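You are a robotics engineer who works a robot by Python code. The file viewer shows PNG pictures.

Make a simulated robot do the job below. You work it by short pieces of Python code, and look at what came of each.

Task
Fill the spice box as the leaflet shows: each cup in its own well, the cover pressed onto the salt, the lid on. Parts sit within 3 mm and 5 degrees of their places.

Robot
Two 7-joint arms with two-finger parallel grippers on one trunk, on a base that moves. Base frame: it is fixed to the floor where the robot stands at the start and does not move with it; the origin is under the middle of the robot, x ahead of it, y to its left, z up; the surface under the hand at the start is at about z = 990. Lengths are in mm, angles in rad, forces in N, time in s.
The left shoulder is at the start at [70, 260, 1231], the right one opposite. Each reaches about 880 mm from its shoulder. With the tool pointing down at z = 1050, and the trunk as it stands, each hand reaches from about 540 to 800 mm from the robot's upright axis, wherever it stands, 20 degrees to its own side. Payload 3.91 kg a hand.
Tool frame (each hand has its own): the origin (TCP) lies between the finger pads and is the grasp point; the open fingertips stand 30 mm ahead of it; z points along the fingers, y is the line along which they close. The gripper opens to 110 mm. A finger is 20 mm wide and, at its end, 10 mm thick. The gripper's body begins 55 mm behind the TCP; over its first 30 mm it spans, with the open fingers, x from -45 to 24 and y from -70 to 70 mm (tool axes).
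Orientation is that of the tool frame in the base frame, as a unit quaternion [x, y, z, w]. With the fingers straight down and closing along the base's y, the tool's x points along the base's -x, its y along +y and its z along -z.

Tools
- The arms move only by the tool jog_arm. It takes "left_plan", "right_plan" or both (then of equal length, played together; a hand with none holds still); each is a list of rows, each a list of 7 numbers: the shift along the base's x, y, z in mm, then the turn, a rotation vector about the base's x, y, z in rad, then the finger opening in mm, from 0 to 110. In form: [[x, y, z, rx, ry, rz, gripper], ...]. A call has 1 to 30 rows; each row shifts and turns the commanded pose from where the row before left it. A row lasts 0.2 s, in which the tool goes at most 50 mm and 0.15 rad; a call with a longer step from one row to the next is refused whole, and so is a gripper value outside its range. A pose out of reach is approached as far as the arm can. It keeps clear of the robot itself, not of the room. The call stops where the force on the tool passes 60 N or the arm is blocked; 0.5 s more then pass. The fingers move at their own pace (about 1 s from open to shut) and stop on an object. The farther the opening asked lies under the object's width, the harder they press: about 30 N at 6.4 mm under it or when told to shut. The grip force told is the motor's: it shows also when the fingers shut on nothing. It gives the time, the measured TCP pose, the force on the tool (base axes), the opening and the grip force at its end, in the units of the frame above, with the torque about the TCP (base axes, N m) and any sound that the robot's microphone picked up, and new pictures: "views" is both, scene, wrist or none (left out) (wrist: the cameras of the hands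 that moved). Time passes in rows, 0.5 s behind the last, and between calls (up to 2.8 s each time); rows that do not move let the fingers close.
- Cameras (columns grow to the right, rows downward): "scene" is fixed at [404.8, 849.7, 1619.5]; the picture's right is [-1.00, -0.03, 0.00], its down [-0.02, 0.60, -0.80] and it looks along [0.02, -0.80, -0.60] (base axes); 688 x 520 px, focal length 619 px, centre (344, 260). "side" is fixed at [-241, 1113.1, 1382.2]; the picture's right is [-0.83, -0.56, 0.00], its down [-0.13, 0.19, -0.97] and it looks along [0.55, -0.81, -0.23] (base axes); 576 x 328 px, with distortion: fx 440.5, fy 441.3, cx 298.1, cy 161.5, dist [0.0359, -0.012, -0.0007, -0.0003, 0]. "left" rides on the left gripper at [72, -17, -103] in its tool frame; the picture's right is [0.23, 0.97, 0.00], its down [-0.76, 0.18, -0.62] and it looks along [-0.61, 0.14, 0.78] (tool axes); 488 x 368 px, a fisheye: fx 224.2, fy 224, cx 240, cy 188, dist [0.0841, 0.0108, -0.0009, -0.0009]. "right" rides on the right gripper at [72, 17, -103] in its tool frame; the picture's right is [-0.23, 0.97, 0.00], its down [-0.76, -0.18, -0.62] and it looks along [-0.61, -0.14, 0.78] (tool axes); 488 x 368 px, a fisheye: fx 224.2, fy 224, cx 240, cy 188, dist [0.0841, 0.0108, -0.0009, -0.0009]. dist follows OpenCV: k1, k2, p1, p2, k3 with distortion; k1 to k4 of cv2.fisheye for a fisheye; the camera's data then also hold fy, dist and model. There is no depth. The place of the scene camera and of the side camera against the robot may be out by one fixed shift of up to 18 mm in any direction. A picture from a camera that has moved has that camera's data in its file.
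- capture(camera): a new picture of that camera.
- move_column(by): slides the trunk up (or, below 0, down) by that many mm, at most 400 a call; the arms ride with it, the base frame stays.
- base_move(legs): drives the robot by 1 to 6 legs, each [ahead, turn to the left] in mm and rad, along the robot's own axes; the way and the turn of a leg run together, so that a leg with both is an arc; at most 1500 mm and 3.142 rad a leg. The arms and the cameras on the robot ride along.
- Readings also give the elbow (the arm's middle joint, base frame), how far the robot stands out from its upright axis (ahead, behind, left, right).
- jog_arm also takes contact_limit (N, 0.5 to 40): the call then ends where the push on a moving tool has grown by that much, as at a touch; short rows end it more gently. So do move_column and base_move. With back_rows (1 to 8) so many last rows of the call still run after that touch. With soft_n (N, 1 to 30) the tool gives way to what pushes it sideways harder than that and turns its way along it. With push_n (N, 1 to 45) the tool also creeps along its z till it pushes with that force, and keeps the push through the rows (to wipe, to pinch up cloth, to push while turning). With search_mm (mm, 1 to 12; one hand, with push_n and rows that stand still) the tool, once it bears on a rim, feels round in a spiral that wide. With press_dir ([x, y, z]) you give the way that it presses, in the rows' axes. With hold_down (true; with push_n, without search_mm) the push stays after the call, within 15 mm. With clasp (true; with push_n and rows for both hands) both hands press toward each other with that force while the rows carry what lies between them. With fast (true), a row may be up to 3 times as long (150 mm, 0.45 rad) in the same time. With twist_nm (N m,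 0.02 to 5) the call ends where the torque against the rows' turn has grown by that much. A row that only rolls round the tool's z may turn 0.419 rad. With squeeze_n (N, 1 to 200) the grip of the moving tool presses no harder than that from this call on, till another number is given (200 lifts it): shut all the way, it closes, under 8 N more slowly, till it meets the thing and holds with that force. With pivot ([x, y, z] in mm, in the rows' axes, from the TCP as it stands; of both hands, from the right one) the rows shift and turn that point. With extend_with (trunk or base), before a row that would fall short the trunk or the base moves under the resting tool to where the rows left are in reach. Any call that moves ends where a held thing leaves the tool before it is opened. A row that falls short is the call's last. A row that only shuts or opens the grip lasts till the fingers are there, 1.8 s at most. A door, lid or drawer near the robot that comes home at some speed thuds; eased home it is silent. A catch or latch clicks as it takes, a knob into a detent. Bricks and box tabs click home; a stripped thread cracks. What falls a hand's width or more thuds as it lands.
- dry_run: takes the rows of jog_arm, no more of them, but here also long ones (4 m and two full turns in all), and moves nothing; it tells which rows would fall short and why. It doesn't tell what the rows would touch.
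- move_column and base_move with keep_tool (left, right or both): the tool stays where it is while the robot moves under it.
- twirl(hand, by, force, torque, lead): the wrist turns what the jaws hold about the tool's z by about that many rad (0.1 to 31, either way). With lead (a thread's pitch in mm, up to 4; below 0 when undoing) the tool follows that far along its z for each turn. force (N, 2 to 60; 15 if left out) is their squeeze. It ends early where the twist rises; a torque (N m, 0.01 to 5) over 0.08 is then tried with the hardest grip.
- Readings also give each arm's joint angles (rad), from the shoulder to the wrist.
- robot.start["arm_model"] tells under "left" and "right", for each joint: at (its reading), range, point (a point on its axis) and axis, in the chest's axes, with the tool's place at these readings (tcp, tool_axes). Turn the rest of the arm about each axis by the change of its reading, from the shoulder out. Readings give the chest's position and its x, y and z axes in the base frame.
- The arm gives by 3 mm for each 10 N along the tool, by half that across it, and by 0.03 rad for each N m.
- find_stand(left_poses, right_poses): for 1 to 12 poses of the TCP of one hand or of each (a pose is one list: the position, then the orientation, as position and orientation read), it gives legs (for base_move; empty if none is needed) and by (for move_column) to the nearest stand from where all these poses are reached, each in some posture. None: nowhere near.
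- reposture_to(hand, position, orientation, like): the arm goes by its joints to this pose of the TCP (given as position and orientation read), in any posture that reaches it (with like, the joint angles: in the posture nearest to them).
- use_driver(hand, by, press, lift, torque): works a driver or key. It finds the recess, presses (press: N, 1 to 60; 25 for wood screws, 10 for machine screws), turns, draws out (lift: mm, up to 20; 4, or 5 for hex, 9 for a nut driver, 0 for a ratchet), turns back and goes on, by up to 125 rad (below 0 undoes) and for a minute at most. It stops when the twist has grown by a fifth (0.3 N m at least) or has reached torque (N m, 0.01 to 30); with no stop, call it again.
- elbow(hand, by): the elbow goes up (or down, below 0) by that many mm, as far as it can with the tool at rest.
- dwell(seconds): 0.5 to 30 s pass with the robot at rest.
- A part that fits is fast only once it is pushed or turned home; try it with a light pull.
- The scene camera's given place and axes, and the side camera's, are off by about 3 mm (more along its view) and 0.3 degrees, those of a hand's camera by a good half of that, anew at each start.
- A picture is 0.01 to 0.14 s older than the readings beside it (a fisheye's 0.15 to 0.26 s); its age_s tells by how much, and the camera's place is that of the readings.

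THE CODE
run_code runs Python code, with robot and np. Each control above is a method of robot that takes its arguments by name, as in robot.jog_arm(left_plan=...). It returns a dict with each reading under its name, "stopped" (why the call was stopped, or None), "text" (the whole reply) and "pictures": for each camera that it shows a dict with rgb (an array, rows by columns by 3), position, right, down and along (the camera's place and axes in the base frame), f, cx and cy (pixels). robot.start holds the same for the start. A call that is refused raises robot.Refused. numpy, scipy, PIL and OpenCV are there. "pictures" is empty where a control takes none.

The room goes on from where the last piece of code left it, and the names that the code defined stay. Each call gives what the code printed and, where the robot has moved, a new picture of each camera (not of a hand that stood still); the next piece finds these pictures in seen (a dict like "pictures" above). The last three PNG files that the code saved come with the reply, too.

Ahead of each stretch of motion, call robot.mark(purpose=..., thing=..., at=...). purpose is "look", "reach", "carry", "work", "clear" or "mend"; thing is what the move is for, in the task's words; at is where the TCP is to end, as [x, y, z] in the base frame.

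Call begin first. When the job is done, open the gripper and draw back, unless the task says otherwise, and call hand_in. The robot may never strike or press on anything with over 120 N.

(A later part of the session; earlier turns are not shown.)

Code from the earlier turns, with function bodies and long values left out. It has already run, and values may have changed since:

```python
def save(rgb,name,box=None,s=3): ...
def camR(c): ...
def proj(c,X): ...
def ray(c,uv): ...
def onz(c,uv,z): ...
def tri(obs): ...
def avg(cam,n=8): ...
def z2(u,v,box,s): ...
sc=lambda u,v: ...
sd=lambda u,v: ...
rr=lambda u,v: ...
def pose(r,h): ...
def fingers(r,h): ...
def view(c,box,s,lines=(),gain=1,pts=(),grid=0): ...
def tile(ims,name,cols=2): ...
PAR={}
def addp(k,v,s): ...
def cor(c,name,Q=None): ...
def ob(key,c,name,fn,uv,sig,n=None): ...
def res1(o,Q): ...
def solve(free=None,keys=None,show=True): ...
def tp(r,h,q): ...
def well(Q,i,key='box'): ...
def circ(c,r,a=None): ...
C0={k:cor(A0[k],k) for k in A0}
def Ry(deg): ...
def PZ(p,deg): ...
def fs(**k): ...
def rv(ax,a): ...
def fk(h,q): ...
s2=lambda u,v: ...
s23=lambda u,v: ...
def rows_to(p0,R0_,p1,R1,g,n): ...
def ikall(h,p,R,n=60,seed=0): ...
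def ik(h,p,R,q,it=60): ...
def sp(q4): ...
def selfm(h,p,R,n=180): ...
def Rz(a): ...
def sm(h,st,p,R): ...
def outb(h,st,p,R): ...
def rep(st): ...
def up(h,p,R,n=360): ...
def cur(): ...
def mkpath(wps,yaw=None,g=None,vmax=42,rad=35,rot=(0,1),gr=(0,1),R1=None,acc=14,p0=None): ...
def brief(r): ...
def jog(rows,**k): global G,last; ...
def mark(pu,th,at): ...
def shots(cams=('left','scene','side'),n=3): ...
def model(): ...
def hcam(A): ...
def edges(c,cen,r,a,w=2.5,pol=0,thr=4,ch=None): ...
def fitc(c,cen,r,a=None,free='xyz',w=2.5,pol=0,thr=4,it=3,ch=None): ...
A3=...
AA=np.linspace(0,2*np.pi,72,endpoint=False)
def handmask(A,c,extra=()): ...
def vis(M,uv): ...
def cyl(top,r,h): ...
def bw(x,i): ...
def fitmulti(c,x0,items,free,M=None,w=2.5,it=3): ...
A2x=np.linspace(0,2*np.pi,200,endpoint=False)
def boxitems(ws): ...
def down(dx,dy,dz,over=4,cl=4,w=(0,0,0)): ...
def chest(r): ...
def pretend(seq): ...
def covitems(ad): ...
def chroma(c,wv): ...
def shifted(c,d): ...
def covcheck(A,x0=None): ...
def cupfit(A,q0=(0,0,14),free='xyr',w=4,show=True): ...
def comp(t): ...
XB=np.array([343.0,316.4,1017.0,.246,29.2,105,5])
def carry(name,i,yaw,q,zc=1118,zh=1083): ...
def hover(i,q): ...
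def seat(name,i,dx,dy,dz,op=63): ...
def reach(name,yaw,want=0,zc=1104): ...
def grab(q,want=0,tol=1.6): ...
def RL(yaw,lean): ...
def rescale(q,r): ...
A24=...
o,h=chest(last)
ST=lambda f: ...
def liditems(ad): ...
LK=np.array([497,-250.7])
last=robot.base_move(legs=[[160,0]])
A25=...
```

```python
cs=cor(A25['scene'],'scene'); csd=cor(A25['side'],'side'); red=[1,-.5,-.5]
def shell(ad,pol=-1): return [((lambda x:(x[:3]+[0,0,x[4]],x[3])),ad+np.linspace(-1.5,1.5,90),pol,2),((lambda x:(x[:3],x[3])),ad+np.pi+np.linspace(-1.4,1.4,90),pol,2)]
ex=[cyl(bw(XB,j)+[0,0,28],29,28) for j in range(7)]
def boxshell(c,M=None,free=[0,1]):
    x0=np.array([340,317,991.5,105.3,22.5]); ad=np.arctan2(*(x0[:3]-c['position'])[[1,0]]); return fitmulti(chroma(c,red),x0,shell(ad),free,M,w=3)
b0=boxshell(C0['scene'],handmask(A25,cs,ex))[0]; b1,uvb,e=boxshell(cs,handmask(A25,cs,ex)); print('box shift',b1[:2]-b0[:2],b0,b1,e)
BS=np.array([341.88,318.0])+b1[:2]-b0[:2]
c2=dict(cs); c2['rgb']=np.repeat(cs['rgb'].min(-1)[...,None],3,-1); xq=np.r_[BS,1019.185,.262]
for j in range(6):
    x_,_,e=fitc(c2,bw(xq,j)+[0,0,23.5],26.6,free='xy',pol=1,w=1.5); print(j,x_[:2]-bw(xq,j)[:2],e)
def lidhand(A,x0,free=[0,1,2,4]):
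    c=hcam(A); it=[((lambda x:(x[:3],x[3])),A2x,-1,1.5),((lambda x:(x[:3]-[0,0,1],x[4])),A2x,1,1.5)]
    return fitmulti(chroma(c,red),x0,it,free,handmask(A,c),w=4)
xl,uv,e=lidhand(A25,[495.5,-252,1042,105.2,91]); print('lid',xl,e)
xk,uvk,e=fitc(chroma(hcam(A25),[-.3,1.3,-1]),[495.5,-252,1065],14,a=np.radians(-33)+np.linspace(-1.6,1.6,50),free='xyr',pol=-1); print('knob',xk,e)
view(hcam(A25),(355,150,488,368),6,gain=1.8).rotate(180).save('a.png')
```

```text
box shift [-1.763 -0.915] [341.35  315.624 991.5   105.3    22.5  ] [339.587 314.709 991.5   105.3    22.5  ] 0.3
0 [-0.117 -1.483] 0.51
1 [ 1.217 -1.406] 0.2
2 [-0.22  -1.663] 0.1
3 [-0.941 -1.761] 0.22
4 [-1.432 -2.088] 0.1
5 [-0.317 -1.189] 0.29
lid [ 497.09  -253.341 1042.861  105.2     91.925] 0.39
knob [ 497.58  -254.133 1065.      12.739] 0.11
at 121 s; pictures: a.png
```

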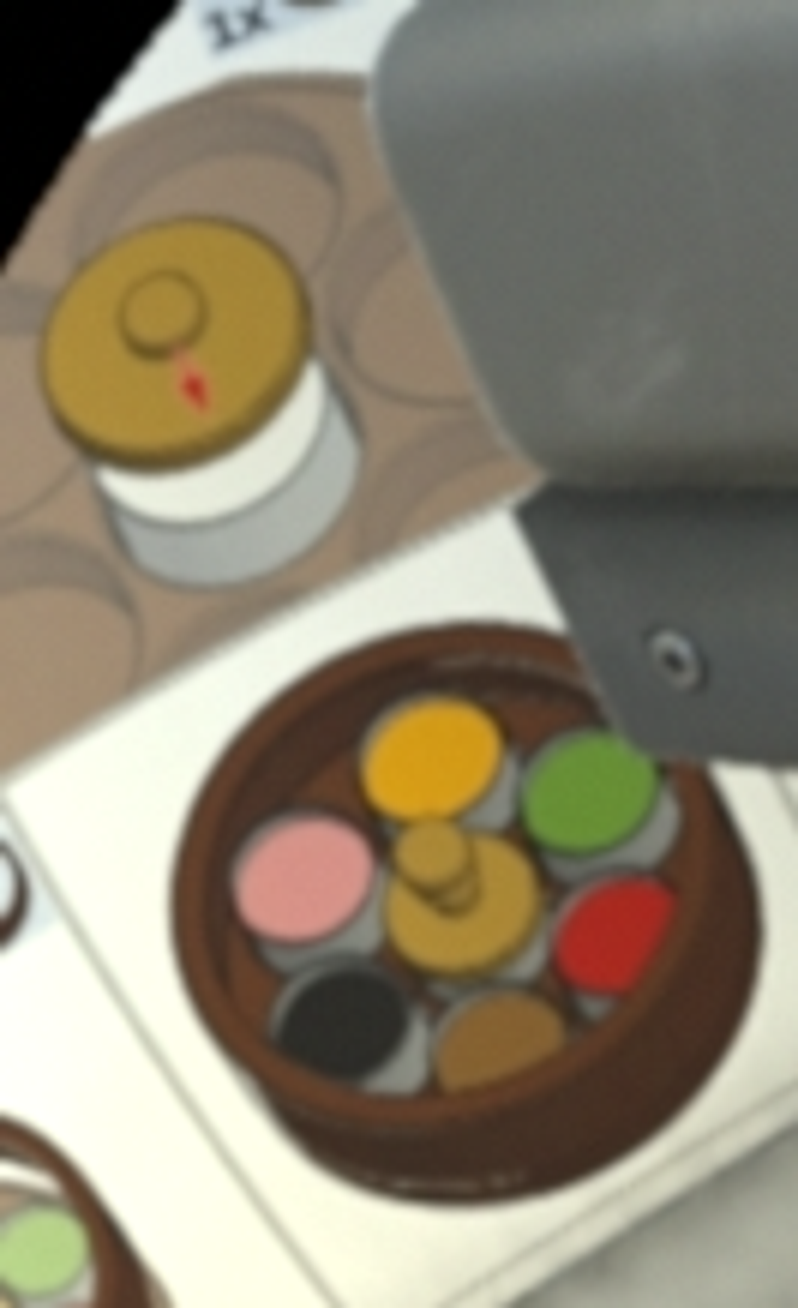

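```python
t=np.array([497.3,-253.4,1076.5]); p,R=cur()
jog(mkpath([t+[0,0,18],t],rad=8)+[[0,0,0,0,0,0,48],[0,0,0,0,0,0,0]],squeeze_n=200)
A26=shots(); p,R=cur(); RGL=R; xl,uv,e=lidhand(A26,xl); LT=R.T@(xl[:3]-p); print('lid in tool',LT,xl,e)
if 21<last['left_gripper_width']<30:
    mark('carry','lid',[340.5,315.5,1098])
    jog(mkpath([p+[0,0,32],p+[-14,45,55]],rad=16)); A27=shots(); p,R=cur()
    x_,uv,e=lidhand(A27,np.r_[p+R@LT,xl[3:]]); print('lid in tool',R.T@(x_[:3]-p),e)
    cl=p+R@LT; L=[circ(cl,105.2),circ(cl-[0,0,50],105.2)]
    tile([view(cor(A27['scene'],'scene'),(240,100,390,200),8,L,1.3),view(cor(A27['side'],'side'),(298,128,373,178),16,L,1.3)],'a.png',1)
```

```text
t 122.7 stop None p [ 498.5 -252.9 1075.3] yaw,ry,rx [-45.28  -0.04   0.11] F [-0.1, 1.1, 1.5] T [0.03, -0.01, 0.05] w 26.8 30.1 q [1.627, -0.204, -2.149, 0.787, -1.171, 0.445, 2.229] chest [-91.9, -38.9, 1400.2]
    {'left_mean force': [-0.01, -0.08, 0.17], 'right_mean force': [0.26, 0.0, -0.13], "left joints allow a turn about the tool's z of": [5.585, -1.047]}
lid in tool [ 0.874  0.215 33.274] [ 498.063 -252.066 1042.027  105.2     92.056] 0.41
t 124.3 stop None p [ 485.5 -206.5 1130.9] yaw,ry,rx [-45.28  -0.04   0.11] F [-0.4, -0.1, -3.1] T [0.01, -0.02, 0.01] w 26.8 30.1 q [1.759, 0.005, -2.007, 1.196, -1.23, 0.332, 2.368] chest [-90.3, -39.6, 1401.4]
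    {"left joints allow a turn about the tool's z of": [5.76, -0.698]}
lid in tool [ 0.558  0.249 33.407] 0.36
at 124 s; pictures: scene, left, side, a.png
```

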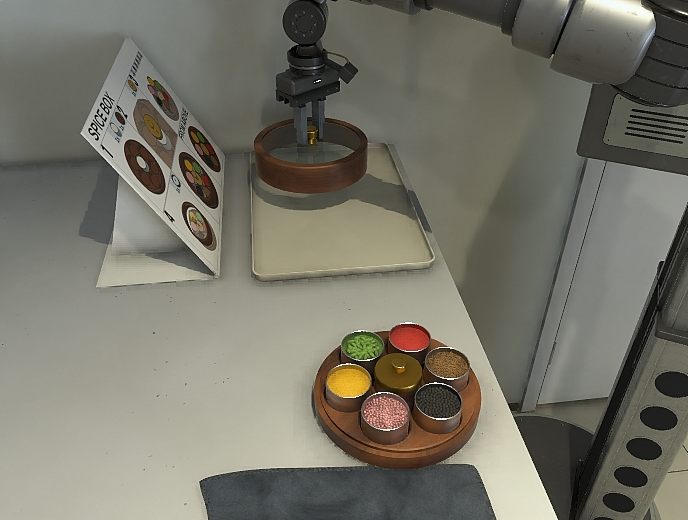

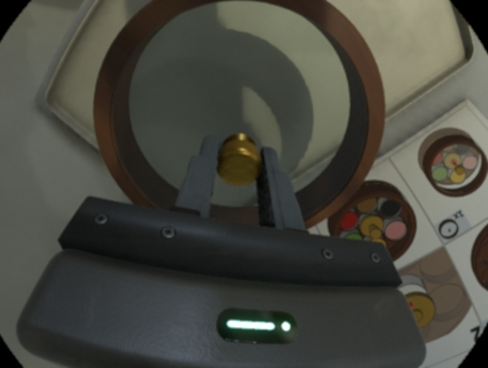

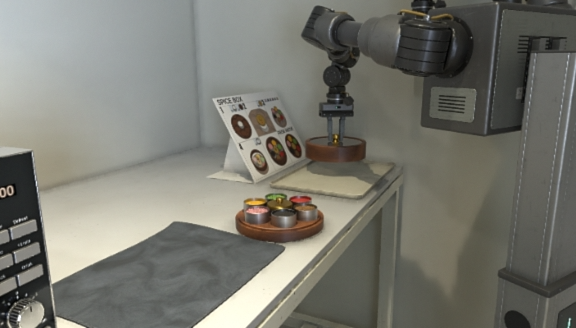

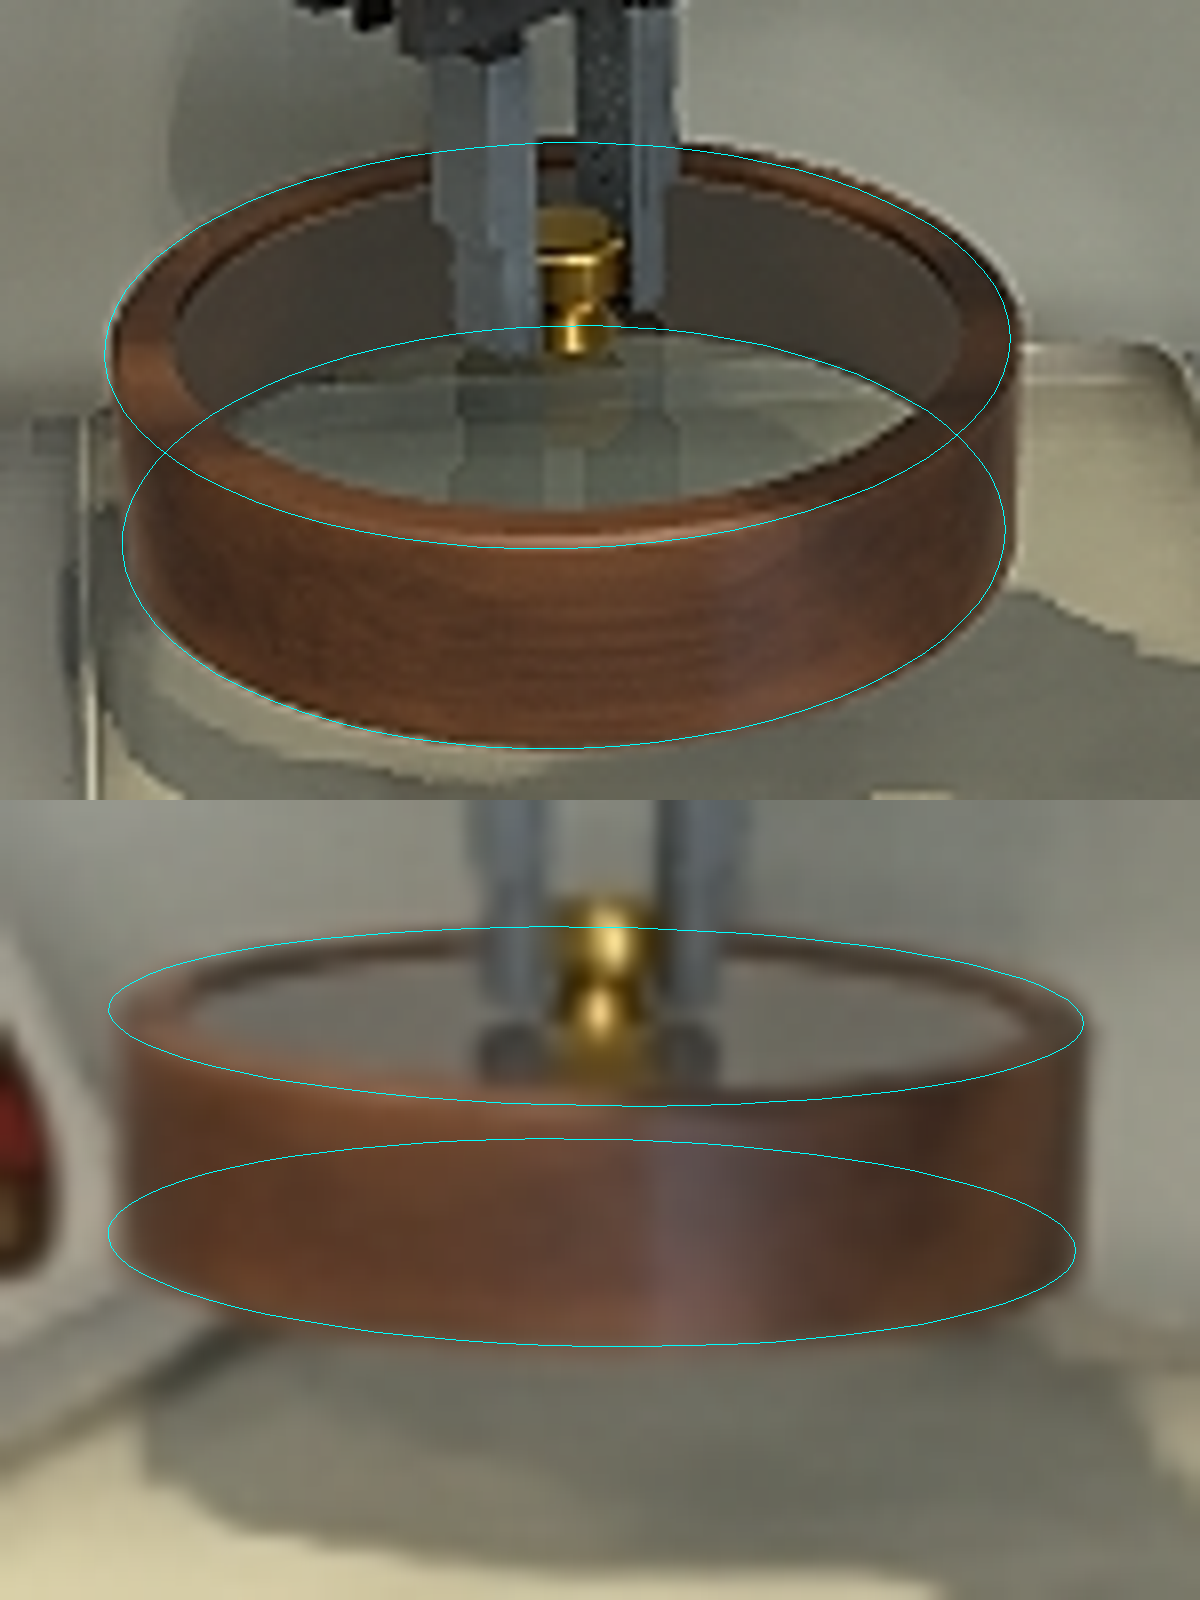

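```python
last=robot.base_move(legs=[[-100,0]]); brief(last); print(last['robot x, y, heading'])
def lidcheck(A):
    p,R=pose(A['r'],'left'); cl=p+R@LT; cs=cor(A['scene'],'scene'); csd=cor(A['side'],'side'); c=hcam(A); out={}
    for nm,cc,c25 in(('scene',cs,cor(A25['scene'],'scene')),('side',csd,cor(A25['side'],'side'))):
        out[nm]=boxshell(c25,handmask(A25,c25,ex),free=[0,1] if nm=='scene' else [0,2])[0]
    ref=np.r_[BS-[0,0],991.5]; print('box',out)
    L=[circ(cl,105.2),circ(cl-[0,0,50],105.2)]
    view(c,(80,0,400,240),4.5,[circ(bw(XB,j)+[0,0,24],28) for j in range(7)]+[circ(XB[:3],98)],1.6).save('a.png')
    tile([view(cs,(295,280,505,480),4,L,1.3),view(csd,(225,155,335,255),8,L,1.3)],'b.png'); return out
if not last['stopped']:
    p,R=cur(); XB[:2]=[340.6,315.8]; XB[3]=.262; t=np.r_[XB[:2],1133]-R@[.7,.2,0]
    rows=mkpath([np.r_[p[:2]*.6+t[:2]*.4,1158],np.r_[t[:2],1158],t],rad=22,vmax=38); dr=robot.dry_run(left_plan=rows+[[0,0,-40,0,0,0,0]])['text']; print(dr)
    if 'every row' in dr:
        jog(rows); A28=shots(); BSH=lidcheck(A28)
```

```text
t 126.1 stop None p [ 391.7 -169.7 1131.5] yaw,ry,rx [-45.18  -0.11  -0.04] F [0.6, 0.2, -3.7] T [0.03, -0.02, -0.02] w 26.8 29.6 q [1.759, 0.005, -2.007, 1.197, -1.23, 0.33, 2.37] chest [-183.3, -1.6, 1400.9]
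[-181.5, -6.0, -0.381]
every row is in reach
t 130.4 stop None p [ 340.1  313.5 1134. ] yaw,ry,rx [-45.18   0.    -0.  ] F [-0.8, -0.6, -3.2] T [0.0, -0.03, 0.02] w 26.8 30.1 q [2.08, 1.326, -2.21, 2.129, -1.389, 0.024, 1.93] chest [-182.2, -1.9, 1402.2]
    {"left joints allow a turn about the tool's z of": [4.887, -1.047]}
box {'scene': array([339.587, 314.709, 991.5  , 105.3  ,  22.5  ]), 'side': array([341.066, 317.   , 993.699, 105.3  ,  22.5  ])}
at 130 s; pictures: scene, right, left, side, a.png, b.png
```

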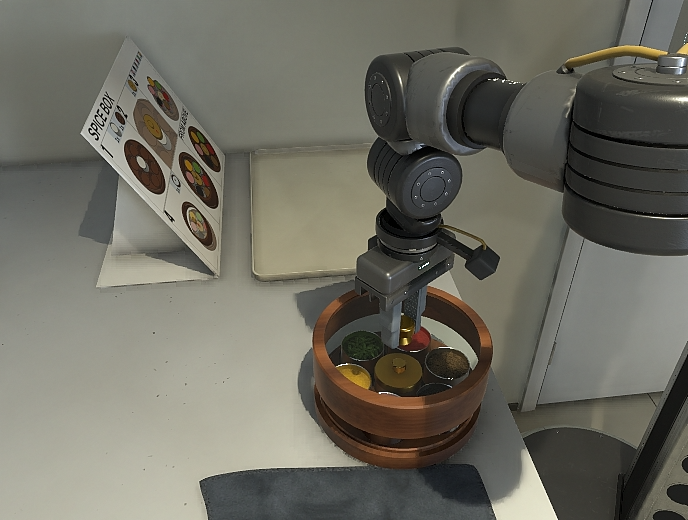

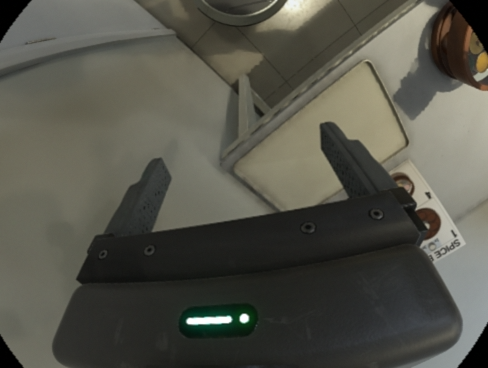

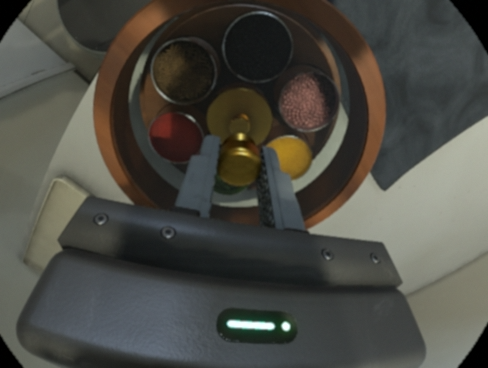

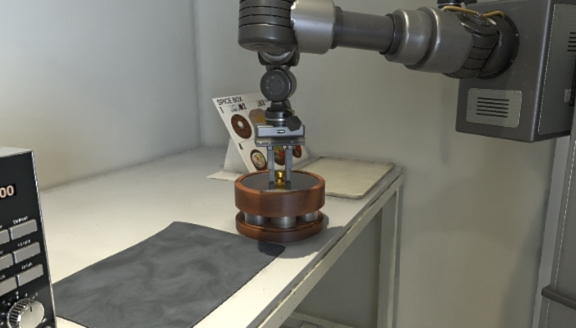

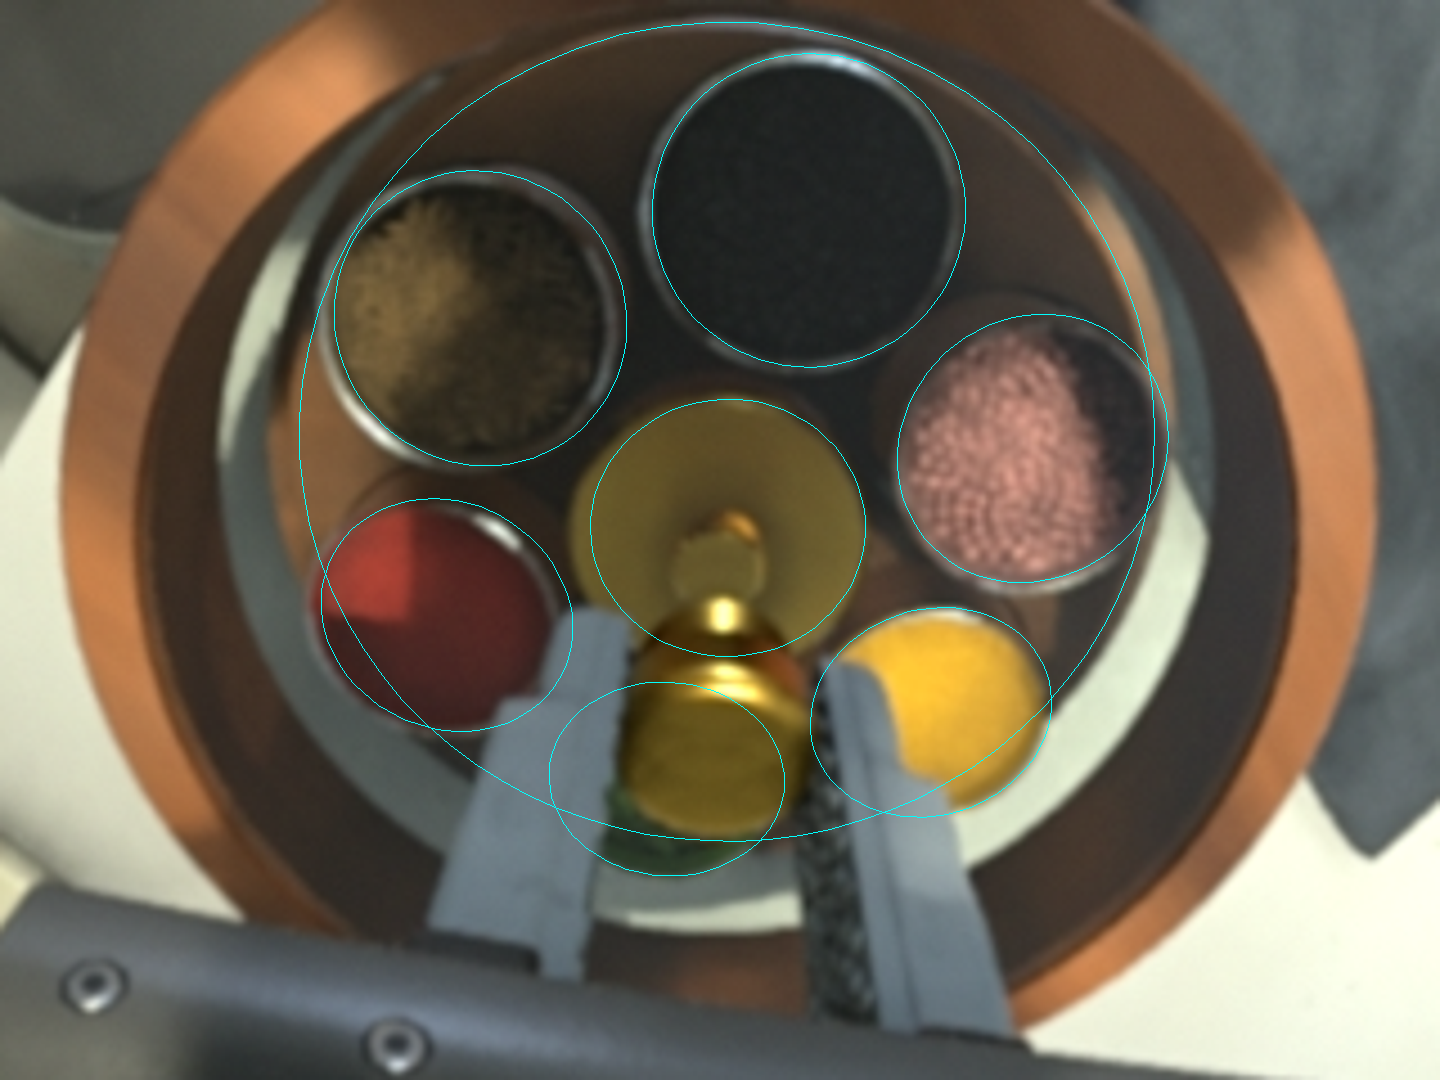

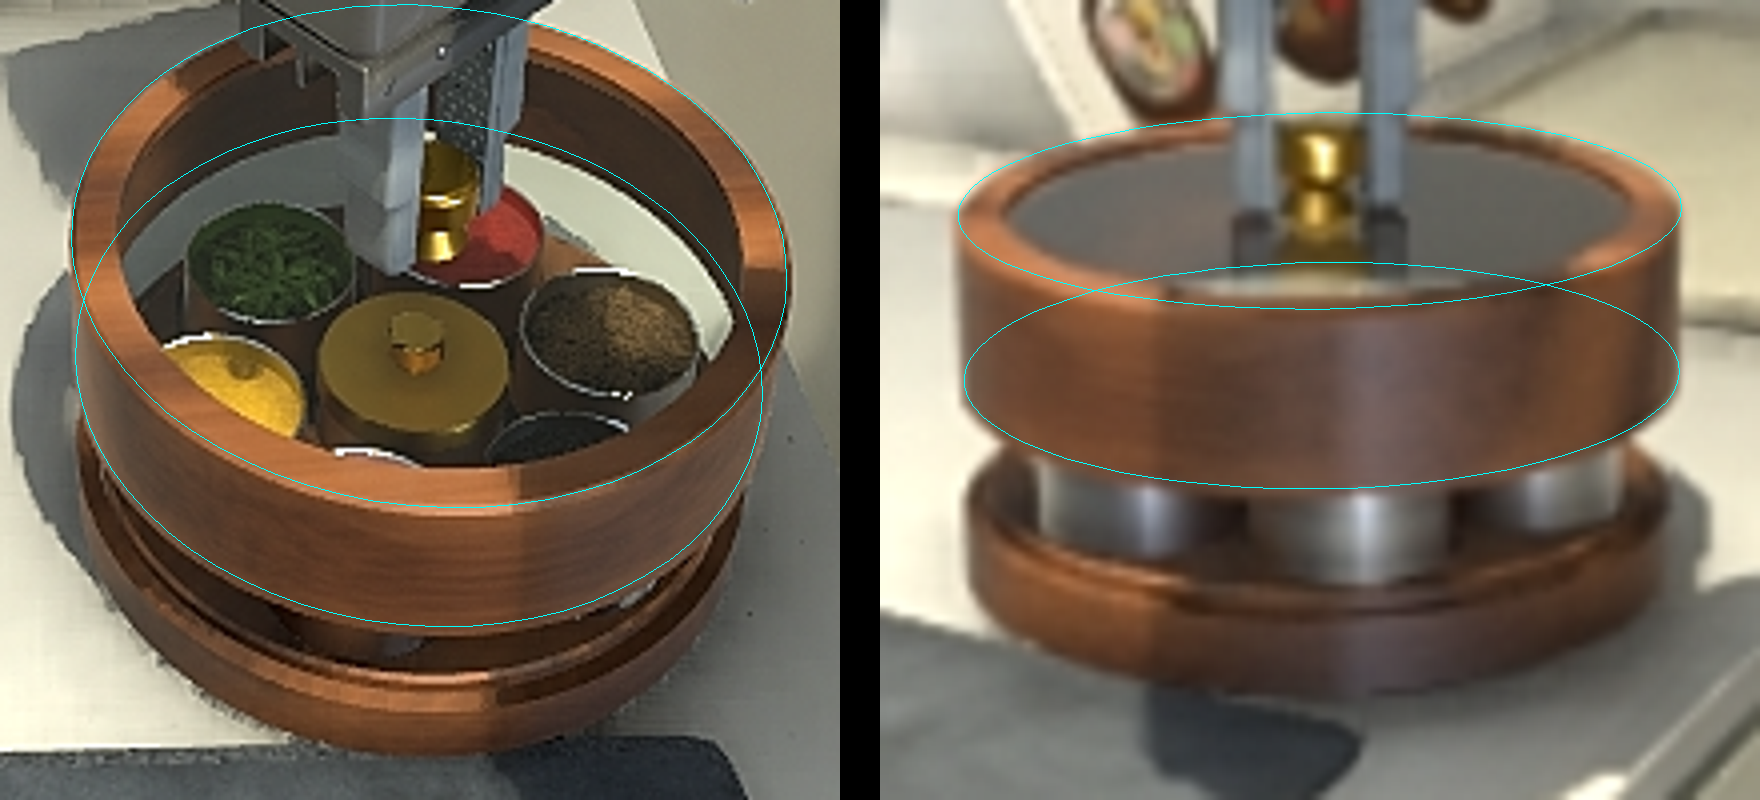

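```python
def lidoff(A):
    p,R=pose(A['r'],'left'); cl=p+R@LT; c=hcam(A); cs=cor(A['scene'],'scene'); csd=cor(A['side'],'side')
    x_,uv,e=lidhand(A,np.r_[cl,105.2,92]); print('lid hand',x_,e,R.T@(x_[:3]-p))
    c2=dict(c); c2['rgb']=np.repeat(c['rgb'].min(-1)[...,None],3,-1); M=handmask(A,c,[cyl(cl+[0,0,25],15,28)]); D=[]
    for j in(0,2,3,4):
        y,_,e=fitmulti(c2,np.r_[bw(XB,j)+[-.5,-1.4,24],26.4],[((lambda x:(x[:3],x[3])),AA,1,2)],[0,1,3],M,w=2.5); print('  cup',j,y[:2]-bw(XB,j)[:2]+XB[:2],y[3].round(2),e)
    y,uv,e=fitmulti(chroma(c,red),[340,314.5,1012,105],[((lambda x:(x[:3],x[3])),A2x,-1,1.5)],[0,1,3],M,w=2.5); print('box hand',y,e,len(uv))
    for nm,cc in(('scene',cs),('side',csd)):
        ad=np.arctan2(*(cl-cc['position'])[[1,0]]); it=[((lambda x:(x[:3],x[3])),ad+np.linspace(-1.7,1.7,120),-1,3)]
        y,uv,e=fitmulti(chroma(cc,red),np.r_[cl[0],cl[1] if nm=='scene' else 317,cl[2],105.3],it,[0,1,3] if nm=='scene' else [0,2,3],handmask(A,cc,[cyl(p+[0,0,110],75,55)]),w=2.5); print('lid',nm,y,e,'box',BSH[nm][:3])
lidoff(A28)
```

```text
lid hand [ 339.474  314.159 1100.992  105.2     92.17 ] 0.4 [ 0.909  0.02  33.008]
  cup 0 [342.382 313.654] 27.34 0.35
  cup 2 [340.218 314.287] 26.75 0.11
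  cup 3 [339.594 313.353] 26.59 0.12
  cup 4 [339.254 312.381] 26.4 0.1
box hand [ 341.737  313.674 1012.     106.7  ] 0.45 100
lid scene [ 339.148  315.554 1100.726  105.466] 0.09 box [339.587 314.709 991.5  ]
lid side [ 337.882  317.    1101.28   103.64 ] 0.1 box [341.066 317.    993.699]
at 130 s; pictures: none, as the robot has not moved
```

```python
z0=cur()[0][2]; r=down(1.1,-.1,37,over=6,cl=5); print('sank',z0-cur()[0][2])
A29=shots()
tile([view(A29['scene'],(300,310,500,480),6,gain=1.4),view(A29['side'],(225,170,335,255),11,gain=1.4)],'b.png',1)
```

```text
t 133.4 stop stopped in row 13 (left hand): the force on the tool changed by as much as was asked; the commanded pose now lies on the row's line, as far along as the tool got p [ 343.   314.7 1097. ] yaw,ry,rx [-45.03  -0.03   0.36] F [0.2, -0.4, -0.4] T [0.12, -0.04, 0.05] w 26.8 30.0 q [1.969, 1.311, -2.229, 2.086, -1.29, -0.049, 1.899] chest [-182.5, -1.8, 1402.2]
    {"left joints allow a turn about the tool's z of": [4.887, -1.047], 'stopped in row 13 (left hand)': "the force on the tool changed by as much as was asked; the commanded pose now lies on the row's line, as far along as the tool got"}
sank 37.0
at 133 s; pictures: scene, left, side
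```

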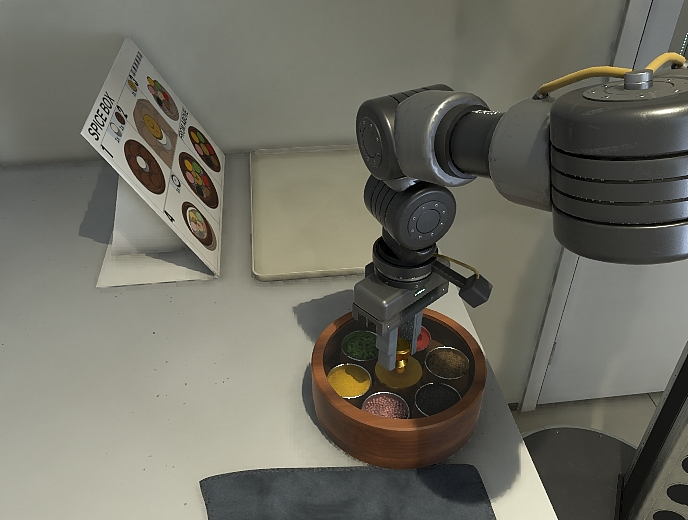

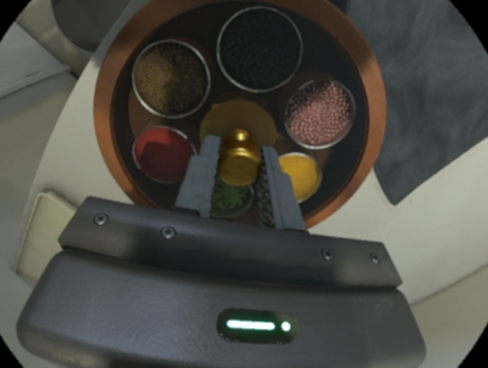

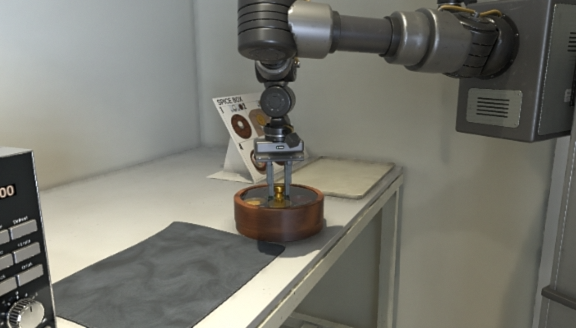

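```python
view(A29['scene'],(300,305,500,480),6,gain=1.4).save('s1.png'); view(A29['side'],(225,170,335,255),11,gain=1.4).save('s2.png'); lidoff(A29)
```

```text
lid hand [ 342.598  315.849 1064.873  105.2     92.065] 0.4 [ 0.964  0.374 32.133]
  cup 0 [341.618 315.587] 26.02 0.1
  cup 2 [341.511 315.151] 26.63 0.1
  cup 3 [341.31  314.509] 26.47 0.1
  cup 4 [340.528 314.399] 26.01 0.11
box hand [ 346.352  311.351 1012.     102.554] 1.01 51
lid scene [ 341.146  316.967 1063.731  105.891] 0.19 box [339.587 314.709 991.5  ]
lid side [ 341.371  317.    1064.432  104.318] 0.1 box [341.066 317.    993.699]
at 133 s; pictures: s1.png, s2.png
```

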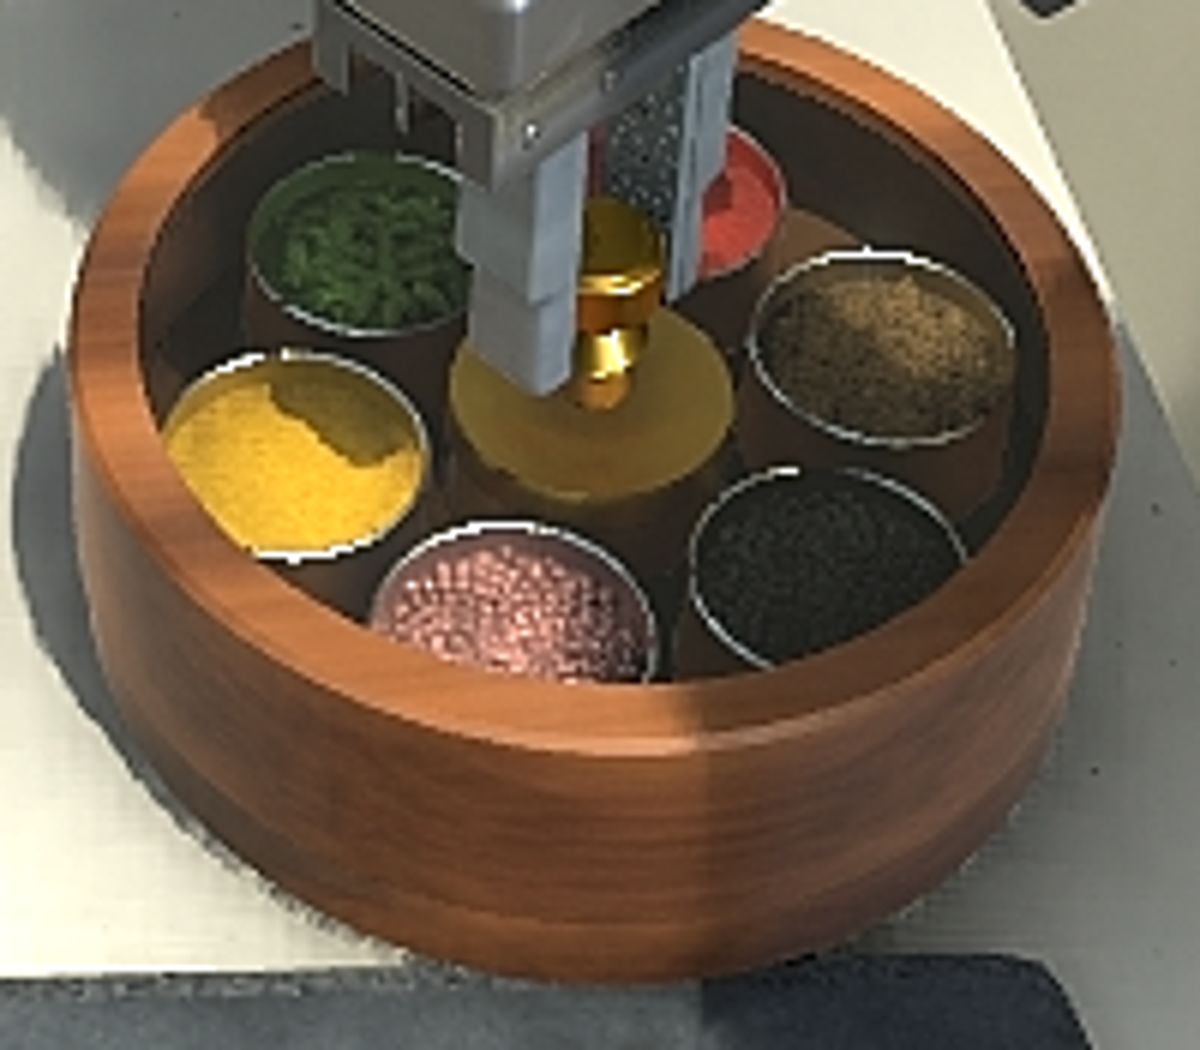

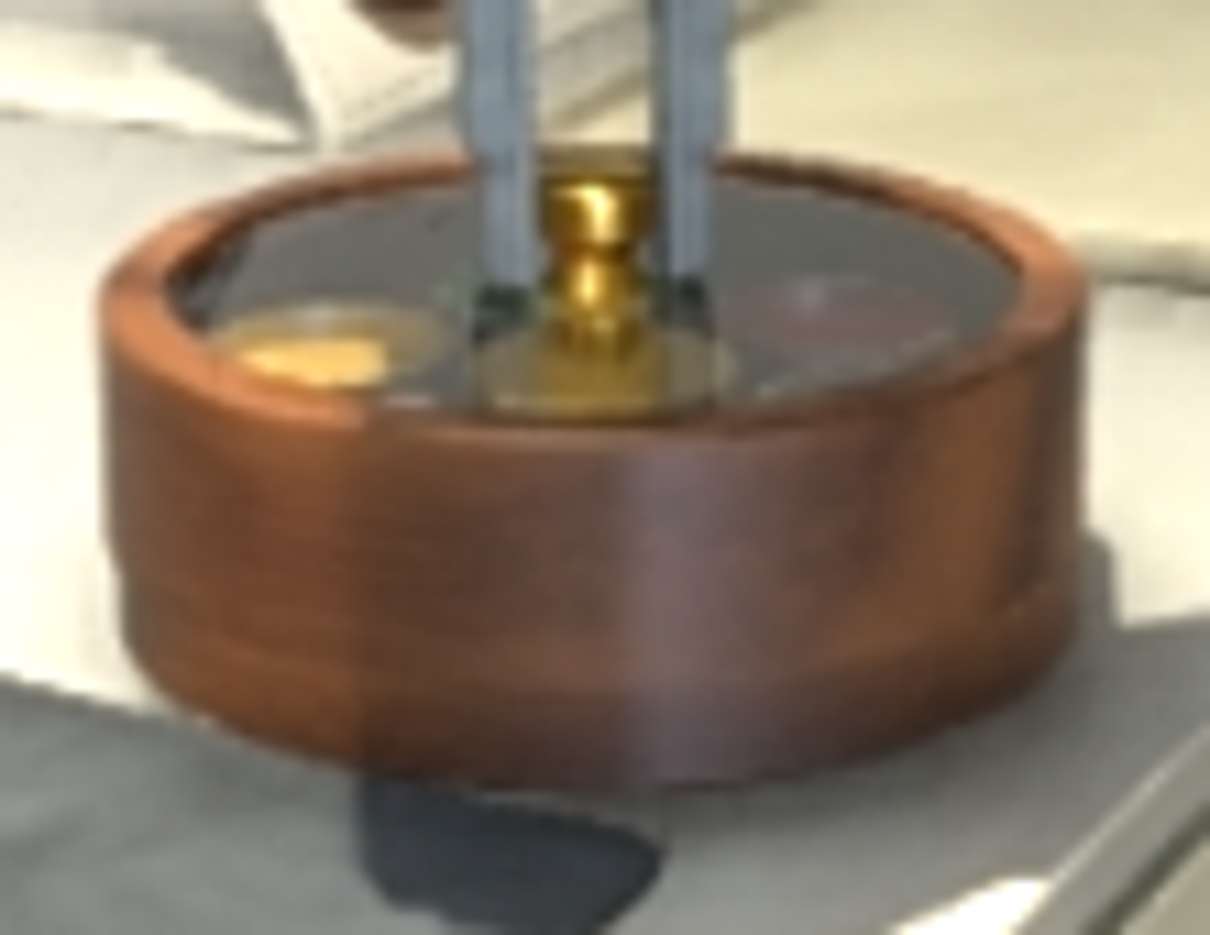

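```python
p,R=cur(); mark('work','lid',p+[-.8,-.5,-.5])
r=jog([[-.8,-.5,0,0,0,0,0]]+[[0,0,-1.6,0,0,0,0]]*5+[[0,0,0,0,0,0,0]]*2)
A30=shots(); lidoff(A30)
view(A30['scene'],(300,305,500,480),5,gain=1.4).save('s1.png'); view(A30['side'],(225,170,335,255),9,gain=1.4).save('s2.png')
```

```text
t 135.1 stop None p [ 342.1  313.  1096.1] yaw,ry,rx [-45.18  -0.19   0.17] F [0.2, 0.7, 15.0] T [0.03, 0.06, -0.03] w 26.8 29.9 q [1.958, 1.312, -2.227, 2.082, -1.281, -0.052, 1.894] chest [-184.9, -2.9, 1401.6]
    {'left_mean force': [0.65, 1.65, 14.41], 'right_mean force': [-0.07, 0.37, 0.36], "left joints allow a turn about the tool's z of": [4.887, -1.047]}
lid hand [ 342.058  313.71  1064.523  105.2     92.241] 0.39 [ 0.543  0.33  31.579]
  cup 0 [341.925 314.252] 26.1 0.15
  cup 2 [341.743 314.031] 26.59 0.09
  cup 3 [341.372 313.447] 26.49 0.1
  cup 4 [340.55  313.258] 26.15 0.1
box hand [ 344.687  312.748 1012.     101.687] 0.54 56
lid scene [ 340.024  314.743 1062.827  105.78 ] 0.1 box [339.587 314.709 991.5  ]
lid side [ 339.614  317.    1064.48   104.096] 0.1 box [341.066 317.    993.699]
at 135 s; pictures: scene, side, s1.png, s2.png
```

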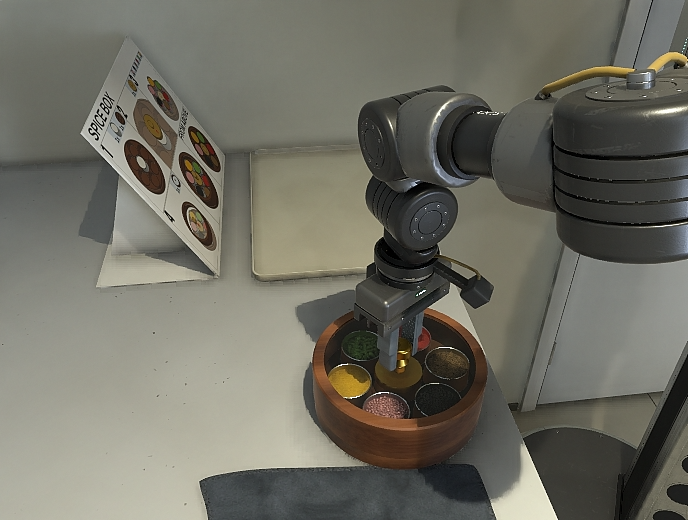

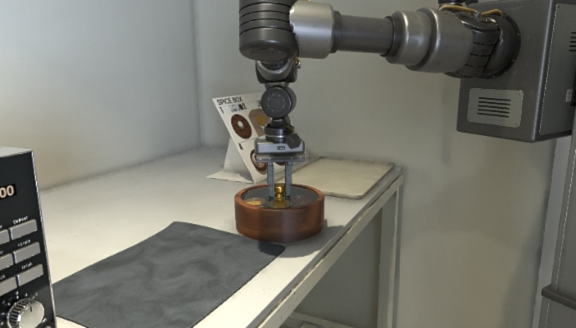

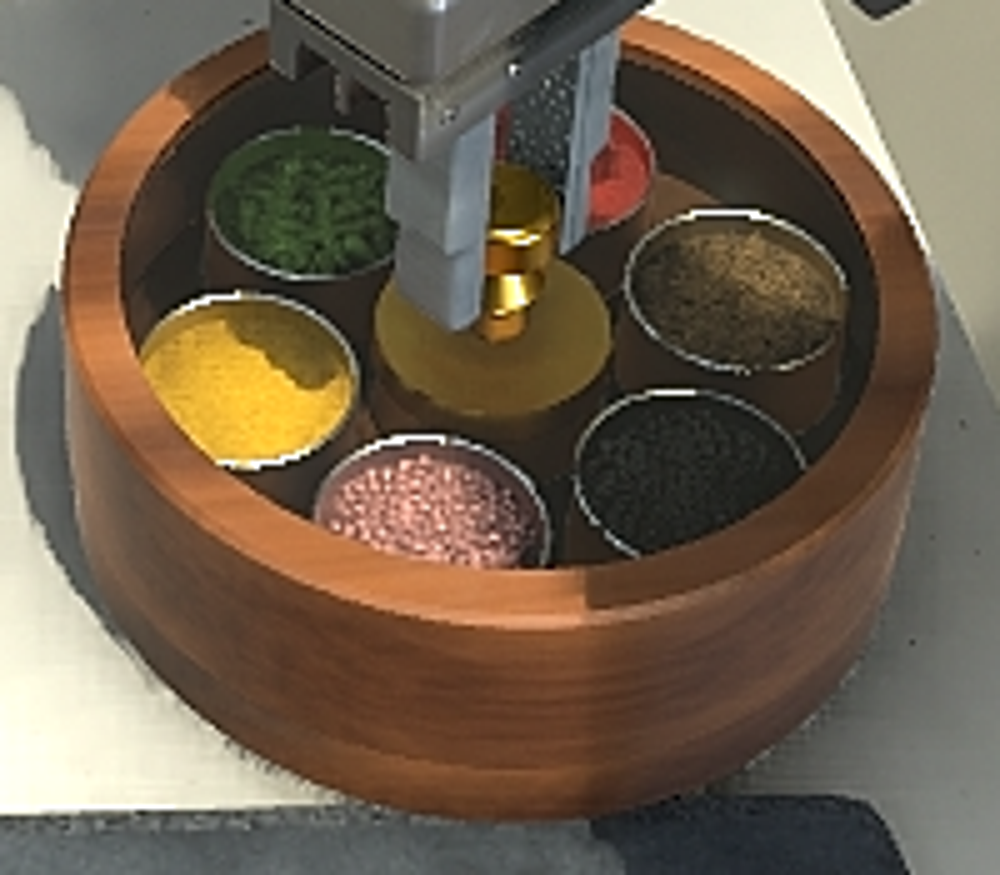

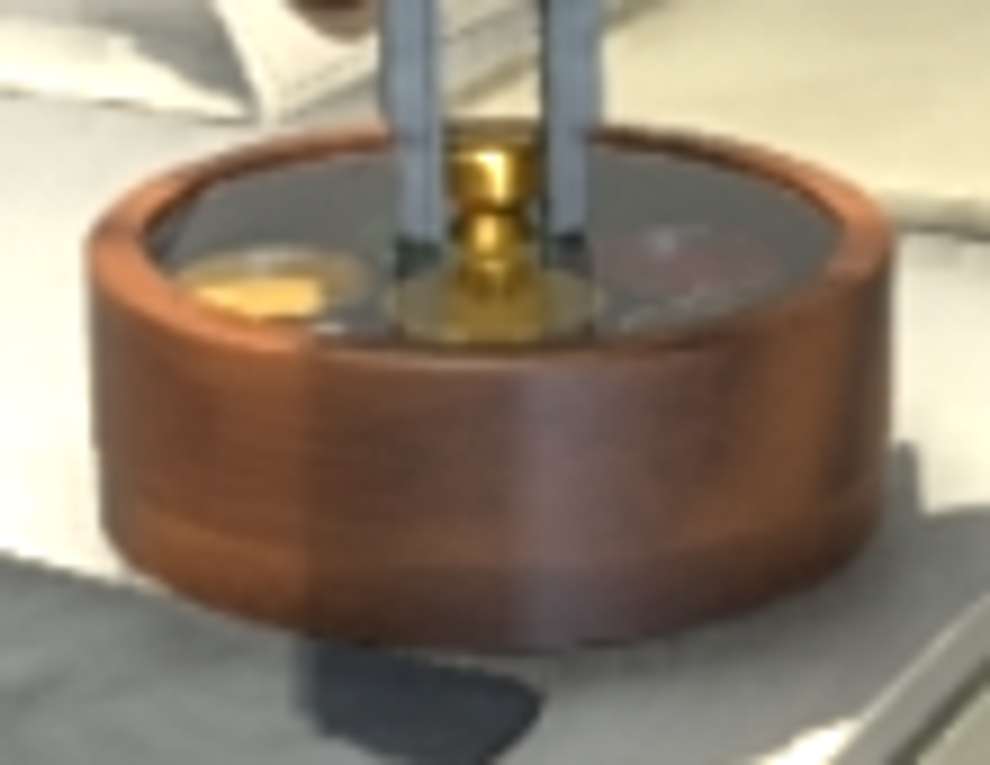

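```python
p,R=cur(); end=p+[0,-70,125]; mark('clear','lid',end)
jog([[0,0,3,0,0,0,0],[0,0,3,0,0,0,0],[0,0,0,0,0,0,50]])
rows=mkpath([p+[0,0,70],end],g=80,rad=30,gr=(0,.6)); dr=robot.dry_run(left_plan=rows)['text']; print(dr)
if 'every row' in dr and last['left_gripper_width']>40:
    jog(rows); A31=shots(); cs=cor(A31['scene'],'scene'); ad=np.radians(-96)
    print('lid top',fitmulti(chroma(cs,red),[340,315,1063,105.3],[((lambda x:(x[:3],x[3])),ad+np.linspace(-1.7,1.7,120),-1,3)],[0,1,3],handmask(A31,cs))[::2])
    print('box foot',fitmulti(chroma(cs,red),BSH['scene'],shell(ad)[1:],[0,1])[::2],'before',fitmulti(chroma(cor(A25['scene'],'scene'),red),BSH['scene'],shell(ad)[1:],[0,1])[::2])
    view(A31['scene'],(300,300,500,480),5,gain=1.3).save('s1.png'); view(A31['side'],(225,170,335,255),9,gain=1.3).save('s2.png')
```

```text
t 136.3 stop None p [ 341.7  313.5 1096.6] yaw,ry,rx [-45.18  -0.24   0.27] F [1.3, 0.2, 2.7] T [0.01, 0.0, 0.03] w 50.1 0.0 q [1.962, 1.314, -2.224, 2.091, -1.29, -0.056, 1.901] chest [-182.4, -2.1, 1402.1]
    {"left joints allow a turn about the tool's z of": [4.887, -1.047]}
every row is in reach
t 138.1 stop None p [ 343.4  244.7 1221.4] yaw,ry,rx [-45.03  -0.24   0.27] F [0.2, 0.5, 0.5] T [0.0, 0.04, 0.0] w 79.9 0.1 q [2.285, 1.11, -2.204, 2.208, -1.415, 0.246, 2.183] chest [-181.7, -1.1, 1402.1]
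    {"left joints allow a turn about the tool's z of": [5.061, -0.698]}
lid top (array([ 339.28 ,  313.949, 1063.   ,  105.934]), np.float64(0.1))
box foot (array([339.639, 314.146, 991.5  , 105.3  ,  22.5  ]), np.float64(0.12)) before (array([339.65 , 314.636, 991.5  , 105.3  ,  22.5  ]), np.float64(0.1))
at 138 s; pictures: scene, left, side, s1.png, s2.png
```

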